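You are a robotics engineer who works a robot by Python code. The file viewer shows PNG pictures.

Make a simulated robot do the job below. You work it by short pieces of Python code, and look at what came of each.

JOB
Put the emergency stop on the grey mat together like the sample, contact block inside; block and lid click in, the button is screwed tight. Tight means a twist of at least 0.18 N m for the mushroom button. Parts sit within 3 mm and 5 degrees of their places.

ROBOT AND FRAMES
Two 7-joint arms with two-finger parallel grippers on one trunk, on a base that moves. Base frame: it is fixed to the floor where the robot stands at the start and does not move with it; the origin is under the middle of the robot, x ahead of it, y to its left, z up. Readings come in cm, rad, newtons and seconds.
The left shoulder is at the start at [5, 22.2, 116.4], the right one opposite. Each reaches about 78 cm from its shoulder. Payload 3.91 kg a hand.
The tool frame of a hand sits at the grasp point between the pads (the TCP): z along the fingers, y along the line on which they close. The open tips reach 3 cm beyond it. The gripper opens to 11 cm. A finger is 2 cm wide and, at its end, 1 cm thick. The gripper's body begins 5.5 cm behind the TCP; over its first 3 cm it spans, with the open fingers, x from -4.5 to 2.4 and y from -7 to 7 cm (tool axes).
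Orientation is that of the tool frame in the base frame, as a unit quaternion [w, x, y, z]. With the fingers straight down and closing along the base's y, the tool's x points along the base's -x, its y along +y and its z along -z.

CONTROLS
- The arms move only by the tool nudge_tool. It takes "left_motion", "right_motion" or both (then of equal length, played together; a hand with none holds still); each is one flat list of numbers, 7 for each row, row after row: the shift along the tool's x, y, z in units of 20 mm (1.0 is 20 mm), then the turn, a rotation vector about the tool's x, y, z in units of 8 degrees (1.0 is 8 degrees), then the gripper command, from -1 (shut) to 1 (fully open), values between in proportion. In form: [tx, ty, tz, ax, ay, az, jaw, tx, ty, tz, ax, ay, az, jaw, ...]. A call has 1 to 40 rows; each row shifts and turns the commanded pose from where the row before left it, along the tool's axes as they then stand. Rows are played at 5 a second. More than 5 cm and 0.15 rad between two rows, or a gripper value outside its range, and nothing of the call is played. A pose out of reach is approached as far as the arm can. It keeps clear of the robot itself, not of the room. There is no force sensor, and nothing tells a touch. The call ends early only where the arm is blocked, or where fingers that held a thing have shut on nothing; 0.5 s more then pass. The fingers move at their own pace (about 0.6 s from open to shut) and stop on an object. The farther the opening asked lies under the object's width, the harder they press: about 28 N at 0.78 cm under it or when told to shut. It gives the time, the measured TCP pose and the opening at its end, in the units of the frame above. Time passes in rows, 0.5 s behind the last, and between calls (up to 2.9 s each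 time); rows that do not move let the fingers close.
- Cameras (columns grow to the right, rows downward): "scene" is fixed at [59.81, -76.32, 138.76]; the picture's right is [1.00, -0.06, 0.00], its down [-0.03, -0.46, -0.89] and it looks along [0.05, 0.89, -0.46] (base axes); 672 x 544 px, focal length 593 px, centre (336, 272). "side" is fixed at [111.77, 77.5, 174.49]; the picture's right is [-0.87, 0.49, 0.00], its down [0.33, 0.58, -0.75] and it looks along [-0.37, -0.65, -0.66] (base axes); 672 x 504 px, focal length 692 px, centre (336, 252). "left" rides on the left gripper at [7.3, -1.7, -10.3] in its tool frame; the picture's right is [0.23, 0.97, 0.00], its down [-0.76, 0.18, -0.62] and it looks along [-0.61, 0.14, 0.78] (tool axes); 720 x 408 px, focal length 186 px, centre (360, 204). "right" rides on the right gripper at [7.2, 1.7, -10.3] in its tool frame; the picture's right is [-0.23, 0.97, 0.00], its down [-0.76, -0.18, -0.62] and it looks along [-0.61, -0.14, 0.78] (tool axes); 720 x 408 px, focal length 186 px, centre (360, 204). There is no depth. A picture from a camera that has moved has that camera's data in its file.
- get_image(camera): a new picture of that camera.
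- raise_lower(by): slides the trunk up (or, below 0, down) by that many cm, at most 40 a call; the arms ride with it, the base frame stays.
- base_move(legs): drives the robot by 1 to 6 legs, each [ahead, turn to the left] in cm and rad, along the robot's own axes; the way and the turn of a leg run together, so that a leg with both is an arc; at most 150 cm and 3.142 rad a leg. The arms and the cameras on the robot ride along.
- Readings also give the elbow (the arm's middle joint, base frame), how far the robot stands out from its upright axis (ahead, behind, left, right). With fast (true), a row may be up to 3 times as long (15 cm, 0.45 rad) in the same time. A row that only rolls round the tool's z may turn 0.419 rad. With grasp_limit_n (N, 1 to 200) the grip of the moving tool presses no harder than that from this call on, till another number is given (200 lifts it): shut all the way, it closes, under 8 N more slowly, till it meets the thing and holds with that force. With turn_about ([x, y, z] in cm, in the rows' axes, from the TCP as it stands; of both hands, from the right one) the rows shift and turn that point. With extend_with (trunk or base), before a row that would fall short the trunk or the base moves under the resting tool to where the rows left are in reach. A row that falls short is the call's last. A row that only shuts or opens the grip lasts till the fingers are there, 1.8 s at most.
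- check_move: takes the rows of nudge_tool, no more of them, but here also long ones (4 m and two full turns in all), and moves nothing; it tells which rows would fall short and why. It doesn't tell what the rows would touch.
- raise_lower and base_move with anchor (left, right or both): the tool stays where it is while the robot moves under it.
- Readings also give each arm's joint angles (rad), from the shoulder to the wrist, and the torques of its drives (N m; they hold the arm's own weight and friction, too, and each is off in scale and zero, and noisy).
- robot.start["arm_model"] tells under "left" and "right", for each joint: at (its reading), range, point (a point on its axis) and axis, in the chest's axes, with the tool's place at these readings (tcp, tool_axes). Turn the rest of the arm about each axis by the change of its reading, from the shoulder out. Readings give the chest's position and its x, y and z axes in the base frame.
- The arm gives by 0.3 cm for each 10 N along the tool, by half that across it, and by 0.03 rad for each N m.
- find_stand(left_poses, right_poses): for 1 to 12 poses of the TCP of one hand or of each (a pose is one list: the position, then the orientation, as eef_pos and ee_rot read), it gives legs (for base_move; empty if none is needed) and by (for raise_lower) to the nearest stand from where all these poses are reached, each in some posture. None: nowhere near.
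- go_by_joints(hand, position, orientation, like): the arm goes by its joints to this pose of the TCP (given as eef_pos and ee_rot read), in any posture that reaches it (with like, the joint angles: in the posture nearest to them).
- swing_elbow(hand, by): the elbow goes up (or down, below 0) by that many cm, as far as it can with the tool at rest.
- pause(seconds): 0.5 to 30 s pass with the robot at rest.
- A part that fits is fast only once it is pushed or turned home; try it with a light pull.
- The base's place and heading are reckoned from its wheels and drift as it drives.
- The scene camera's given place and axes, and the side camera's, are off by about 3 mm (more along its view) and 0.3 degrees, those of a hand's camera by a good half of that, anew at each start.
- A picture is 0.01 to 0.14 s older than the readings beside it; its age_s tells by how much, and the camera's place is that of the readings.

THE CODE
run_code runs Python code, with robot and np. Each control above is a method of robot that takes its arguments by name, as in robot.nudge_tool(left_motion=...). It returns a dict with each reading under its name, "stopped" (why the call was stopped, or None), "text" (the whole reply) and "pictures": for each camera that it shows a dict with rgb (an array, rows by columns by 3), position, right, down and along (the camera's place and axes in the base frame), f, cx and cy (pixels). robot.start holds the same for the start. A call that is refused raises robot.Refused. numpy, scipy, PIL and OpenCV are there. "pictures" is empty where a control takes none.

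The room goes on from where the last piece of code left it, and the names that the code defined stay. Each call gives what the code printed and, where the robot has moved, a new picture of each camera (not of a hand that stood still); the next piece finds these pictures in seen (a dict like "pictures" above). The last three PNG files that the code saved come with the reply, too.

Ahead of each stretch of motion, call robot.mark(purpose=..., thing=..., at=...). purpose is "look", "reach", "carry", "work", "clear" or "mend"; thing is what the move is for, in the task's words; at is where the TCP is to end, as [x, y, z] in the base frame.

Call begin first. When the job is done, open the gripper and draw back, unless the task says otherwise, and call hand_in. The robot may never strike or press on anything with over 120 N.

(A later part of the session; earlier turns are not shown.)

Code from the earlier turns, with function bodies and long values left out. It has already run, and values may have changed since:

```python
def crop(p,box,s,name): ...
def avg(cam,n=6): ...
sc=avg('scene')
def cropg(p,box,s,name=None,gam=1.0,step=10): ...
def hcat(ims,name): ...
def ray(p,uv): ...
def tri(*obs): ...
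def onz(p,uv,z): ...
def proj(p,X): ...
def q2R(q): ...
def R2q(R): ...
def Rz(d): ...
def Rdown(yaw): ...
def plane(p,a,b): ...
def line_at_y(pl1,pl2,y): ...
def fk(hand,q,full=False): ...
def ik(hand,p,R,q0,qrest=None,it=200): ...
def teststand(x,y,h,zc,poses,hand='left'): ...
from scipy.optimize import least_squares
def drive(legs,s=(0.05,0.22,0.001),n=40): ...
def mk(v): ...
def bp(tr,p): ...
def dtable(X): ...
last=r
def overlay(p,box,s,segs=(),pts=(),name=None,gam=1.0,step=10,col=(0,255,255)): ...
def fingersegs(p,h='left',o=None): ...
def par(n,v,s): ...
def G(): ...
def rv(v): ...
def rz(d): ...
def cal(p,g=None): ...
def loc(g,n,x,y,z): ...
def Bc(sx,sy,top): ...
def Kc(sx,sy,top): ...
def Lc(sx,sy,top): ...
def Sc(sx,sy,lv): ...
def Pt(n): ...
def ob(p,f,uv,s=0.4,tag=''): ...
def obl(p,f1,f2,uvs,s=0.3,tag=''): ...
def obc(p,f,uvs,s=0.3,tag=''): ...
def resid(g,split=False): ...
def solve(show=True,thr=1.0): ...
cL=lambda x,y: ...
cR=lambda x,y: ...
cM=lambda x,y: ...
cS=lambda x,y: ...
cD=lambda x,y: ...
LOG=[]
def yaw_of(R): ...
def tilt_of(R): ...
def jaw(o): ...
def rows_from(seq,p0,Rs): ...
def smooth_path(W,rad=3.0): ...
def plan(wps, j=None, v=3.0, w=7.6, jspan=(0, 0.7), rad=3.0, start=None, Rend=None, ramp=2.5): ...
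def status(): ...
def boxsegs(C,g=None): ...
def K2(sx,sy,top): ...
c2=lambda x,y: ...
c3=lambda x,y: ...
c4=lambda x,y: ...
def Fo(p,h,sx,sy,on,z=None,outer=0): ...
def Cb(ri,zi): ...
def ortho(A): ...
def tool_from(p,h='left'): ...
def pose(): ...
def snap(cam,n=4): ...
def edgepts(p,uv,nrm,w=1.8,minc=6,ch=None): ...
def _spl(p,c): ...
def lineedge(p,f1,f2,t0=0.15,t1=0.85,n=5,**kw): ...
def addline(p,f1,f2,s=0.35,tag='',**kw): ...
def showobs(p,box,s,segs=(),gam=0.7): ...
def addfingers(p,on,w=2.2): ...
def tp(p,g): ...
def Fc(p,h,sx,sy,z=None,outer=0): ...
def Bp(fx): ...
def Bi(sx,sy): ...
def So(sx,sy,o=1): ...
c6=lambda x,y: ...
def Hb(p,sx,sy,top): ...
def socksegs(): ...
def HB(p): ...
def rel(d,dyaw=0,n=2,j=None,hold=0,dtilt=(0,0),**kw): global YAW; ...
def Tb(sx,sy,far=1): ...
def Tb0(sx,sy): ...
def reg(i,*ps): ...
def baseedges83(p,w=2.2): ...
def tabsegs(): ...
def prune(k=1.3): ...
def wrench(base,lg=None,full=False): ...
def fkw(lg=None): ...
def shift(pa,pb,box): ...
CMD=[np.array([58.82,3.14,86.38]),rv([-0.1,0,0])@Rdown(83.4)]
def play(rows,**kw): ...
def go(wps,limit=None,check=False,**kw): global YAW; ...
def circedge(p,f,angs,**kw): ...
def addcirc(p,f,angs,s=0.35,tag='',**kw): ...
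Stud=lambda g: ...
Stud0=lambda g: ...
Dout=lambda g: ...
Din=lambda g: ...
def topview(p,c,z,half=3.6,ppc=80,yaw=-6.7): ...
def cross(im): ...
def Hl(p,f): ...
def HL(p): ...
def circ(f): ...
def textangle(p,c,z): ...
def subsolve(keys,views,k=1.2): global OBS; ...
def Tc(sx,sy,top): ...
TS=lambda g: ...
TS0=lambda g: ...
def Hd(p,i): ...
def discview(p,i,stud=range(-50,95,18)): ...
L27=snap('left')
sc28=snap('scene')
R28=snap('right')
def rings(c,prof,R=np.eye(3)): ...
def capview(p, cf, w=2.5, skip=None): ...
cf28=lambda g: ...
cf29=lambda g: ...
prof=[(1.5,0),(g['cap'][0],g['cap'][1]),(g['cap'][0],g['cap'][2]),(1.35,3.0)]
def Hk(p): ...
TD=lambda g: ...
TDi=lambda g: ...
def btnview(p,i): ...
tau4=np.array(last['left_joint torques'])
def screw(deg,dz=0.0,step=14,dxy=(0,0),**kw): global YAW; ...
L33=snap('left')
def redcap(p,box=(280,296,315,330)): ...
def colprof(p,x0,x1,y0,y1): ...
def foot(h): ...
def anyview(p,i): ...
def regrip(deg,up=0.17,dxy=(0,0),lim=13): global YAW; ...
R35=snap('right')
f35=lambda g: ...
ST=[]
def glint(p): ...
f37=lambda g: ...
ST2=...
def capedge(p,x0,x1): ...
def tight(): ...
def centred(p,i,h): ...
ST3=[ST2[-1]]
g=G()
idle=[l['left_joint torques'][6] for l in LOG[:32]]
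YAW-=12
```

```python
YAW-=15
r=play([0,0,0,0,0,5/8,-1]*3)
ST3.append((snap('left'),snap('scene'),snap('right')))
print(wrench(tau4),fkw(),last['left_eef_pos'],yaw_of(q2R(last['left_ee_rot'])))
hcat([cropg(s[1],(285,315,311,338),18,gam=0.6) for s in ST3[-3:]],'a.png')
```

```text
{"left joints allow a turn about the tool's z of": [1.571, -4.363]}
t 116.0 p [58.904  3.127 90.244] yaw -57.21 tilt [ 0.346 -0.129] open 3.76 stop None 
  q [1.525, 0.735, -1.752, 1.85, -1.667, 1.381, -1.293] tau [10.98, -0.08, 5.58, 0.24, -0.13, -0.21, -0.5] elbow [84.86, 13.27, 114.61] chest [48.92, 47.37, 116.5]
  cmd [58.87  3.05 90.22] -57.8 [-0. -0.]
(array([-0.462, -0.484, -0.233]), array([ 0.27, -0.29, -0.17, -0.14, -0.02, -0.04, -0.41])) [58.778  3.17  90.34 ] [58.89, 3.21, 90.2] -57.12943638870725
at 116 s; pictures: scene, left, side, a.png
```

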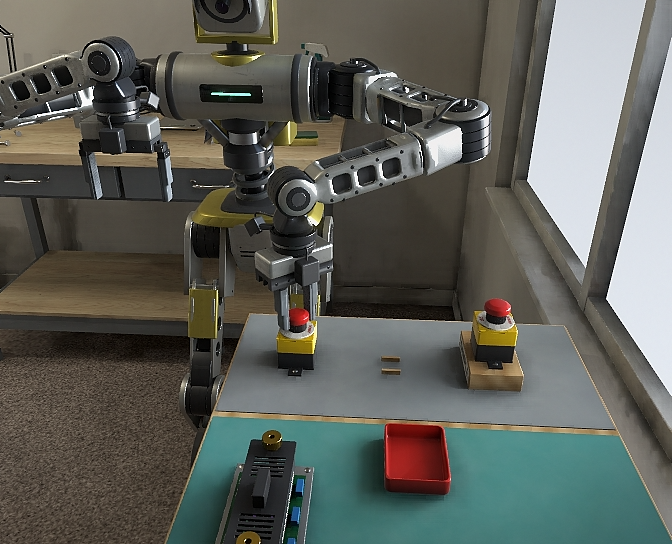

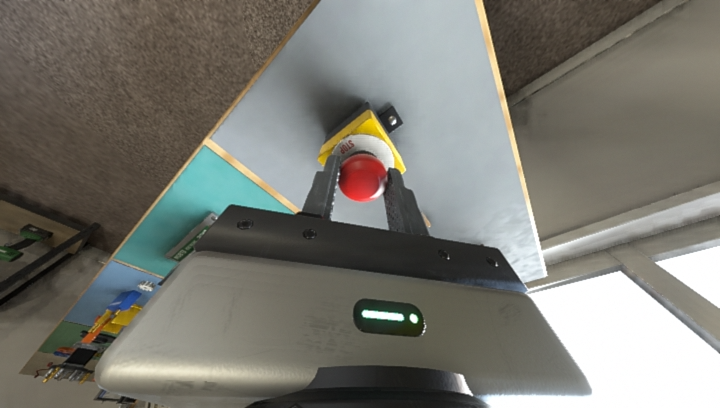

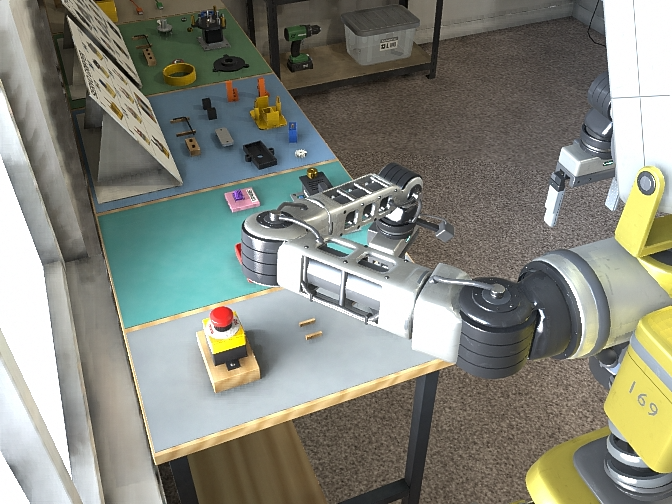

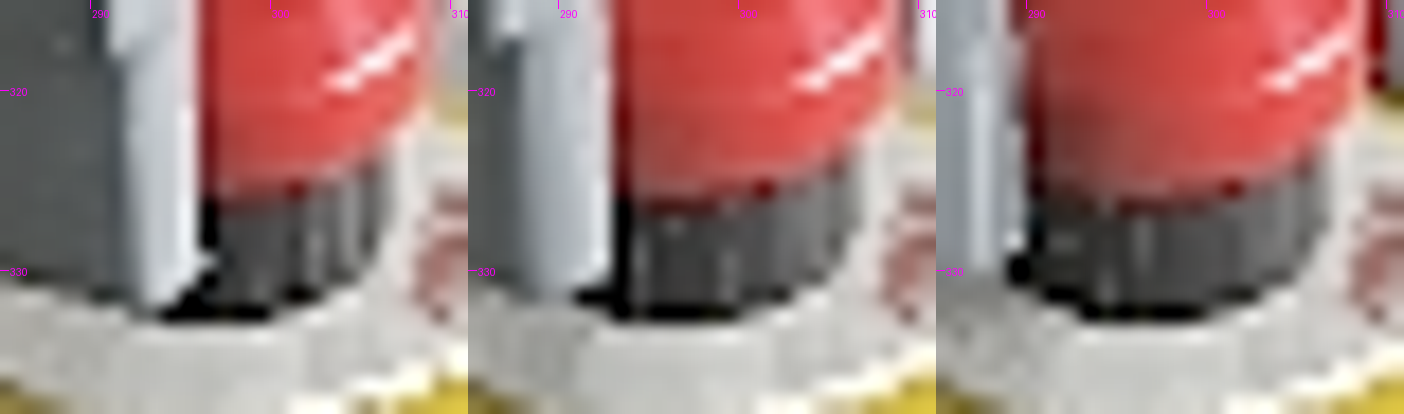

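```python
robot.mark(purpose="clear",thing="mushroom button",at=[60,9,105])
r=play([0,0,0,0,0,0,jaw(6.0)],grasp_limit_n=200)
c=CMD[0]
r=go([[c[0],c[1],97,YAW],[60,9,105,YAW]],j=1.0,v=2.6,rad=3)
LF=snap('left');scF=snap('scene',6);RF=snap('right');sdF=snap('side')
g=G()
ds=rz(g['base'][2]).T@(cal(scF)['position']-Tc(0,0,1)(g))
hcat([overlay(cal(scF),(265,295,330,385),9,gam=0.8),overlay(cal(scF),(462,288,527,378),9,gam=0.8)],'a.png')
hcat([cropg(RF,(490,90,600,175),7,gam=0.8),cross(topview(LF,g['base'],g['mat'][0]+5.95,half=4,ppc=70))],'b.png')
cs=np.array([g['smp'][0],g['smp'][1],g['mat'][0]+g['smpdim'][0]+g['top'][2]+0.2])
hcat([overlay(cal(scF),(274,300,320,346),14,rings(foot(0.2),prof+[(2.83,0)]),gam=0.7),overlay(cal(scF),(472,292,520,338),14,rings(cs,prof+[(2.83,0)]),gam=0.7)],'c.png')
print('sample',shift(sc,scF,(455,325,525,395)),'rails',shift(sc,scF,(376,358,398,378)),'tray',shift(sc,scF,(375,415,460,500)))
```

```text
{"left joints allow a turn about the tool's z of": [1.571, -4.363]}
t 116.5 p [58.896  3.083 90.232] yaw -57.71 tilt [ 0.33  -0.117] open 5.96 stop None 
  q [1.525, 0.735, -1.752, 1.85, -1.667, 1.381, -1.302] tau [11.04, -0.39, 5.49, 0.05, -0.09, -0.21, -0.21] elbow [84.86, 13.27, 114.61] chest [48.92, 47.37, 116.5]
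  cmd [58.87  3.05 90.22] -57.8 [-0. -0.]
{"left joints allow a turn about the tool's z of": [1.745, -4.189]}
t 118.8 p [ 59.929   9.145 105.137] yaw -57.85 tilt [0.422 0.023] open 10.71 stop None 
  q [1.822, 0.84, -1.576, 2.096, -1.335, 1.649, -1.166] tau [9.64, -0.83, 5.12, -1.3, -0.03, -0.13, -0.1] elbow [87.87, 15.62, 121.17] chest [49.09, 47.24, 116.35]
  cmd [ 60.   9. 105.] -57.8 [-0. -0.]
sample (array([ 0.118, -0.028]), 0.918) rails (array([ 0.213, -0.05 ]), 0.987) tray (array([-0.017, -0.004]), 1.0)
at 119 s; pictures: scene, left, side, a.png, b.png, c.png
```

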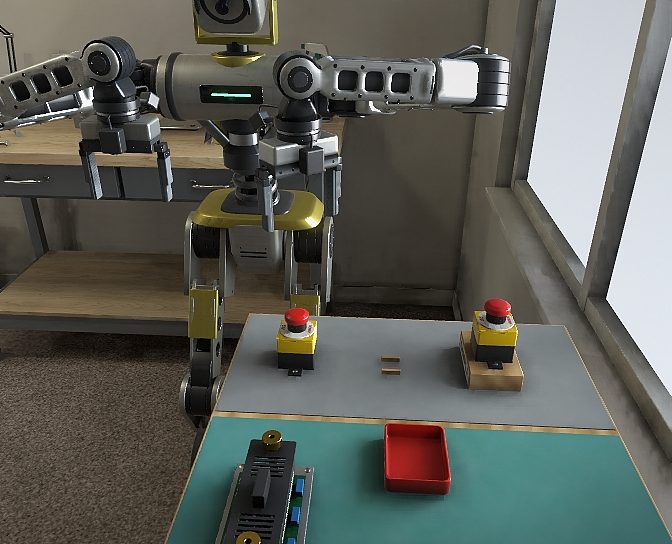

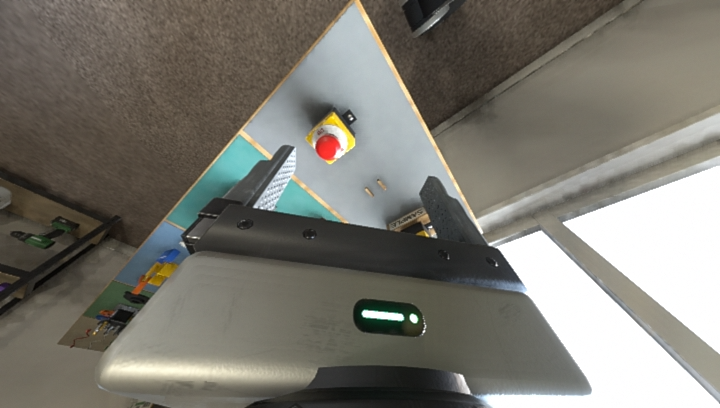

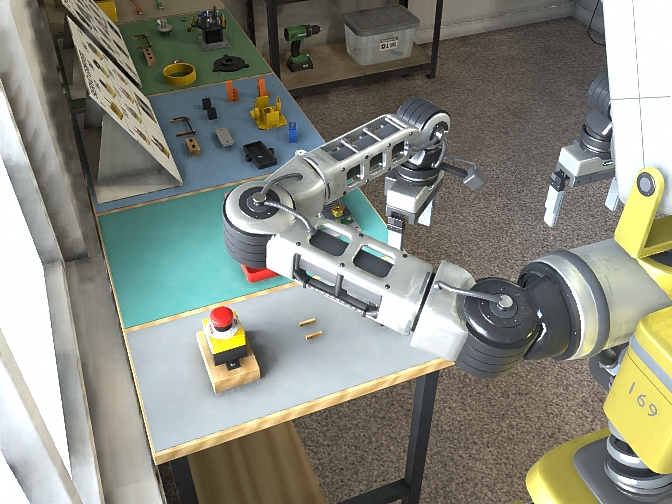

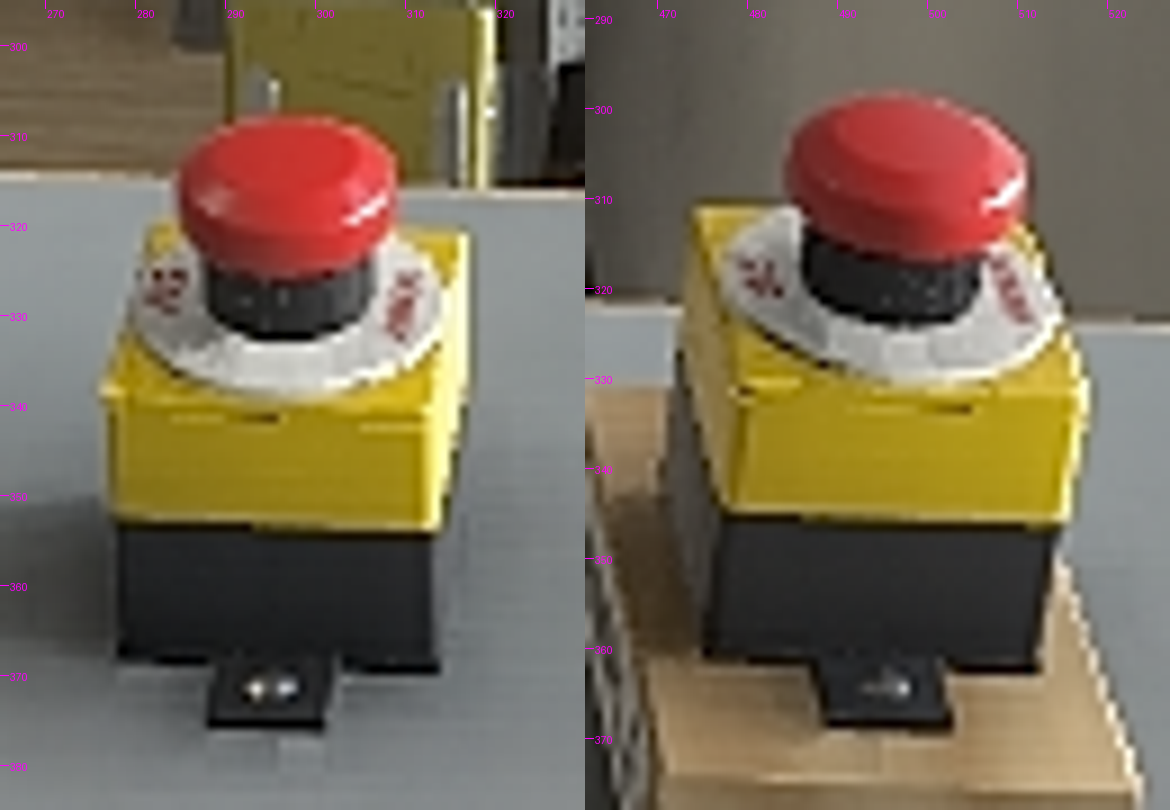

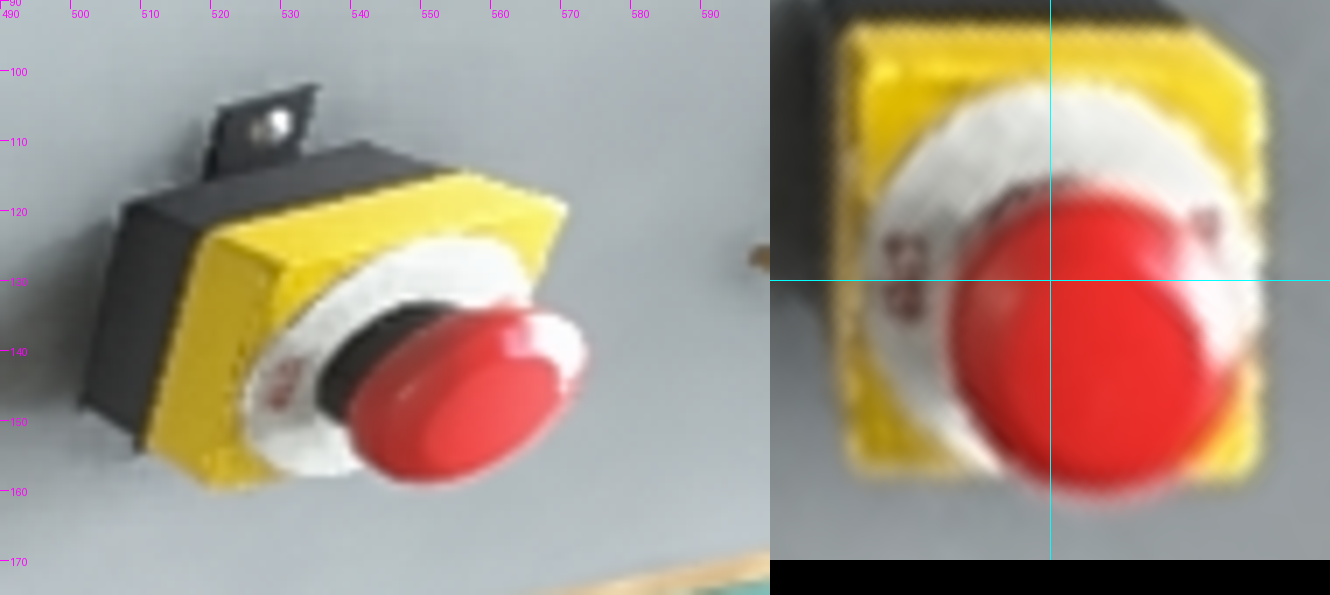

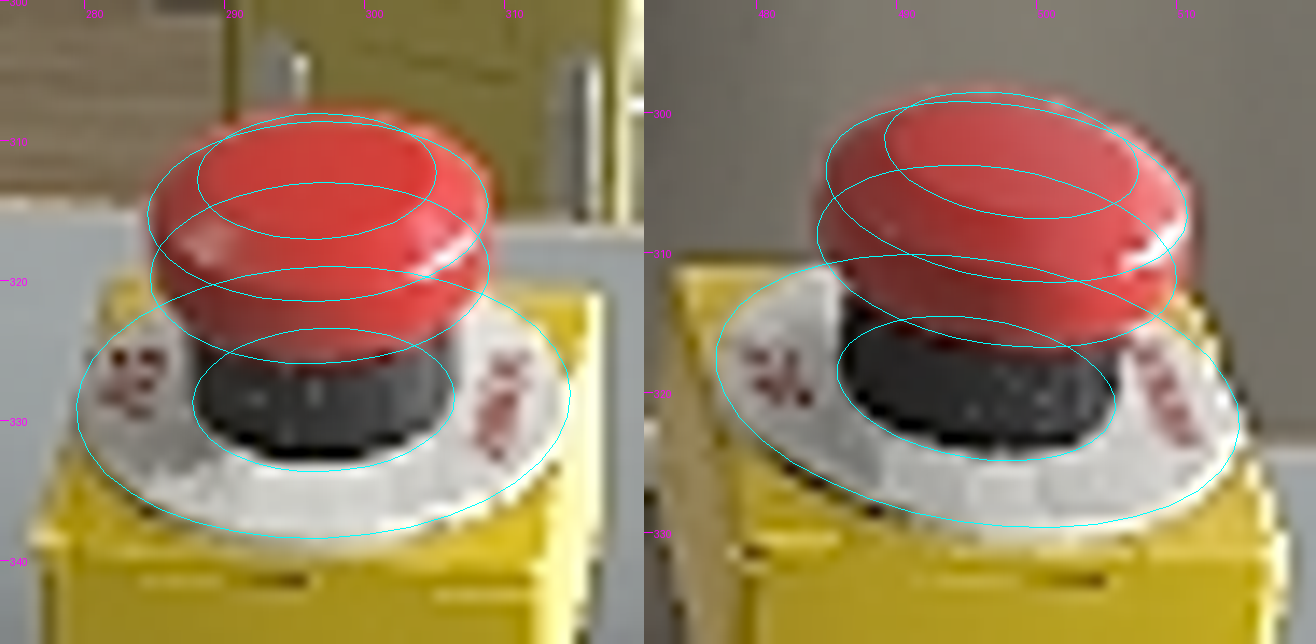

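```python
g=G()
hcat([cross(topview(p,g['base'],g['mat'][0]+5.95,ppc=70,yaw=g['base'][2])) for p in (ST3[-1][0],scF)]+[cross(topview(scF,g['smp'],g['mat'][0]+8.98,ppc=70,yaw=g['base'][2]))],'a.png')
print('built',textangle(scF,g['base'],g['mat'][0]+5.95)[0],'sample',textangle(scF,g['smp'],g['mat'][0]+8.98)[0],'base yaw',g['base'][2])
```

```text
built -13.552090024618916 sample 5.102730631659471 base yaw -6.850154794889543
at 119 s; pictures: a.png
```

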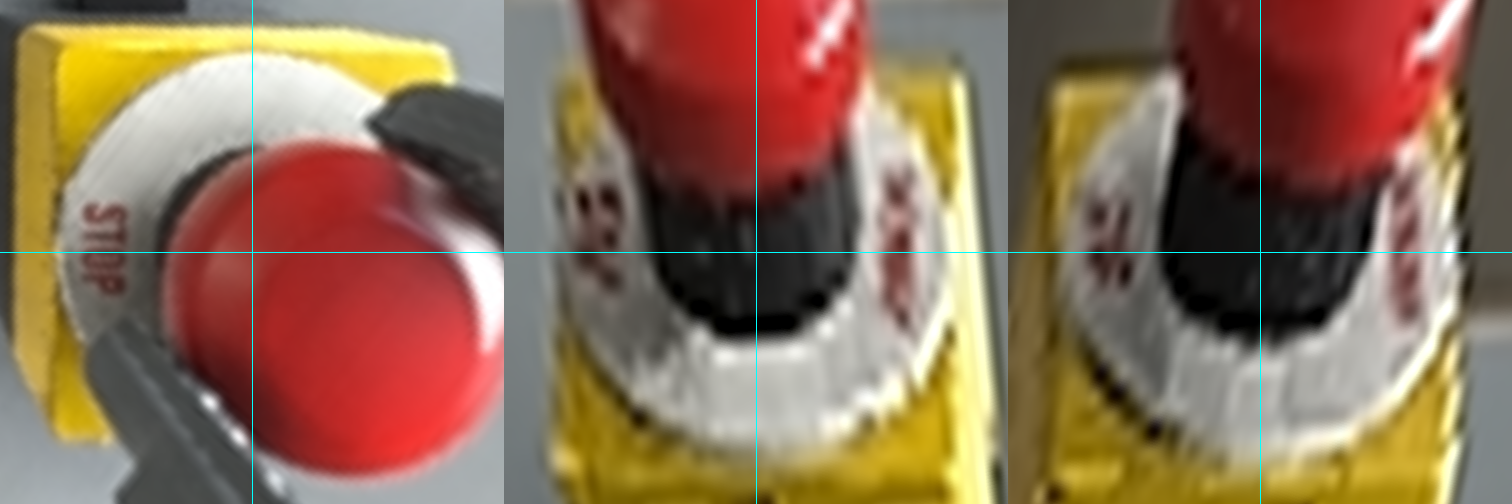

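```python
def ta(p,c,z):
    a=np.asarray(topview(p,c,z,half=3,ppc=50,yaw=g['base'][2])).astype(float);u=(np.arange(a.shape[0])+.5)/50-3;X,Y=np.meshgrid(u,-u)
    w=np.clip(a[...,0]-(a[...,1]+a[...,2])/2-15,0,25)*(np.abs(Y)<1.35)*(np.abs(X)>1.8)*(np.abs(X)<2.5)*(np.abs(a[...,1]-a[...,2])<20)
    o=[np.array([(w*(s*X>0)*X).sum(),(w*(s*X>0)*Y).sum()])/(w*(s*X>0)).sum() for s in (1,-1)];d=o[0]-o[1];return round(float(np.degrees(np.arctan2(d[1],d[0]))),1)
print('text vs box: before screwing',ta(L27,g['base'],g['mat'][0]+5.95),ta(sc28,g['base'],g['mat'][0]+5.95),'now',ta(scF,g['base'],g['mat'][0]+5.95),'sample',ta(scF,g['smp'],g['mat'][0]+8.98))
```

```text
text vs box: before screwing -0.9 -2.8 now -4.6 sample 1.5
at 119 s; pictures: none, as the robot has not moved
```

```python
def stopangle(p):
    g=G();z=g['mat'][0]+5.95;q=cal(p)
    e=circedge(p,TD,np.arange(60,260,5),w=2.2,minc=15);X=np.array([onz(q,u,z) for u in e])[:,:2]
    c=least_squares(lambda c:np.linalg.norm(X-c,axis=1)-2.83,g['base'][:2],loss='cauchy',f_scale=0.03).x
    im=topview(p,c,z,half=3.3,ppc=60,yaw=g['base'][2]);a=np.asarray(im).astype(float);u=(np.arange(a.shape[0])+.5)/60-3.3;Xg,Yg=np.meshgrid(u,-u)
    w=np.clip((a[...,0]-(a[...,1]+a[...,2])/2)/a[...,0].clip(1)-0.1,0,0.12)*(np.abs(Yg)<1.2)*(Xg<-1.7)*(np.hypot(Xg,Yg)<2.62)*(np.abs(a[...,1]-a[...,2])<20)
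    m=np.array([(w*Xg).sum(),(w*Yg).sum()])/w.sum();return round(float(np.degrees(np.arctan2(-m[1],-m[0]))),1),cross(im)
res=[stopangle(p) for p in (L27,L33,ST[1][0],ST2[3][0],ST3[-4][0],ST3[-3][0],ST3[-2][0],ST3[-1][0],LF)]
print([r_[0] for r_ in res]);print('right cam',[stopangle(p)[0] for p in (R28,R35,RF)])
hcat([res[i][1] for i in (0,4,7,8)],'a.png')
```

```text
[-0.8, -0.7, -0.7, -1.1, -2.3, -1.7, -1.4, -0.9, 2.8]
right cam [2.7, 4.8, 1.5]
at 119 s; pictures: a.png
```

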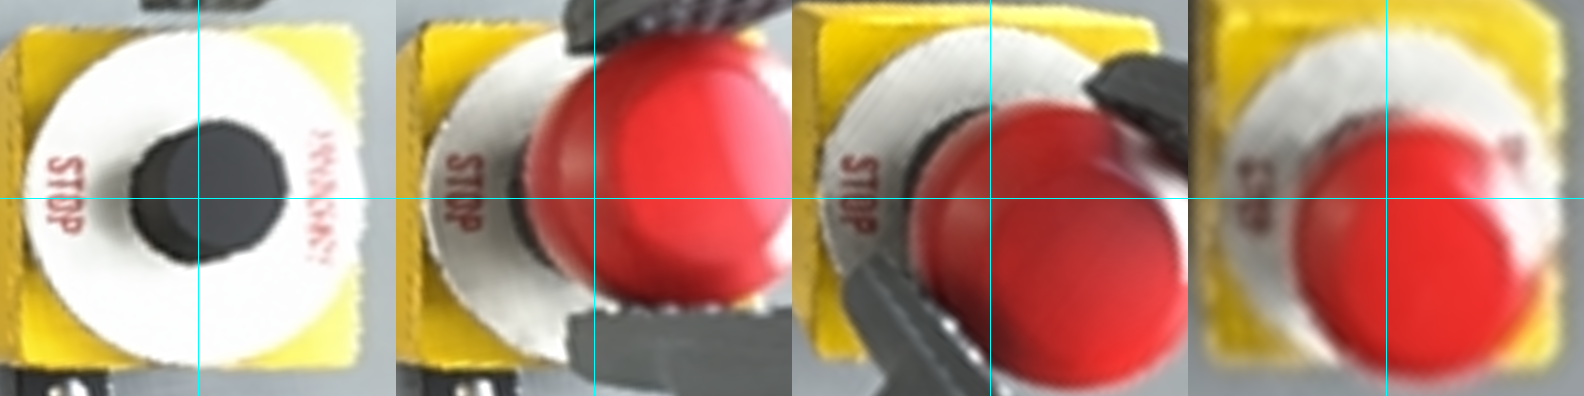

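Request:
hand_in()

```text
Handed in.
```

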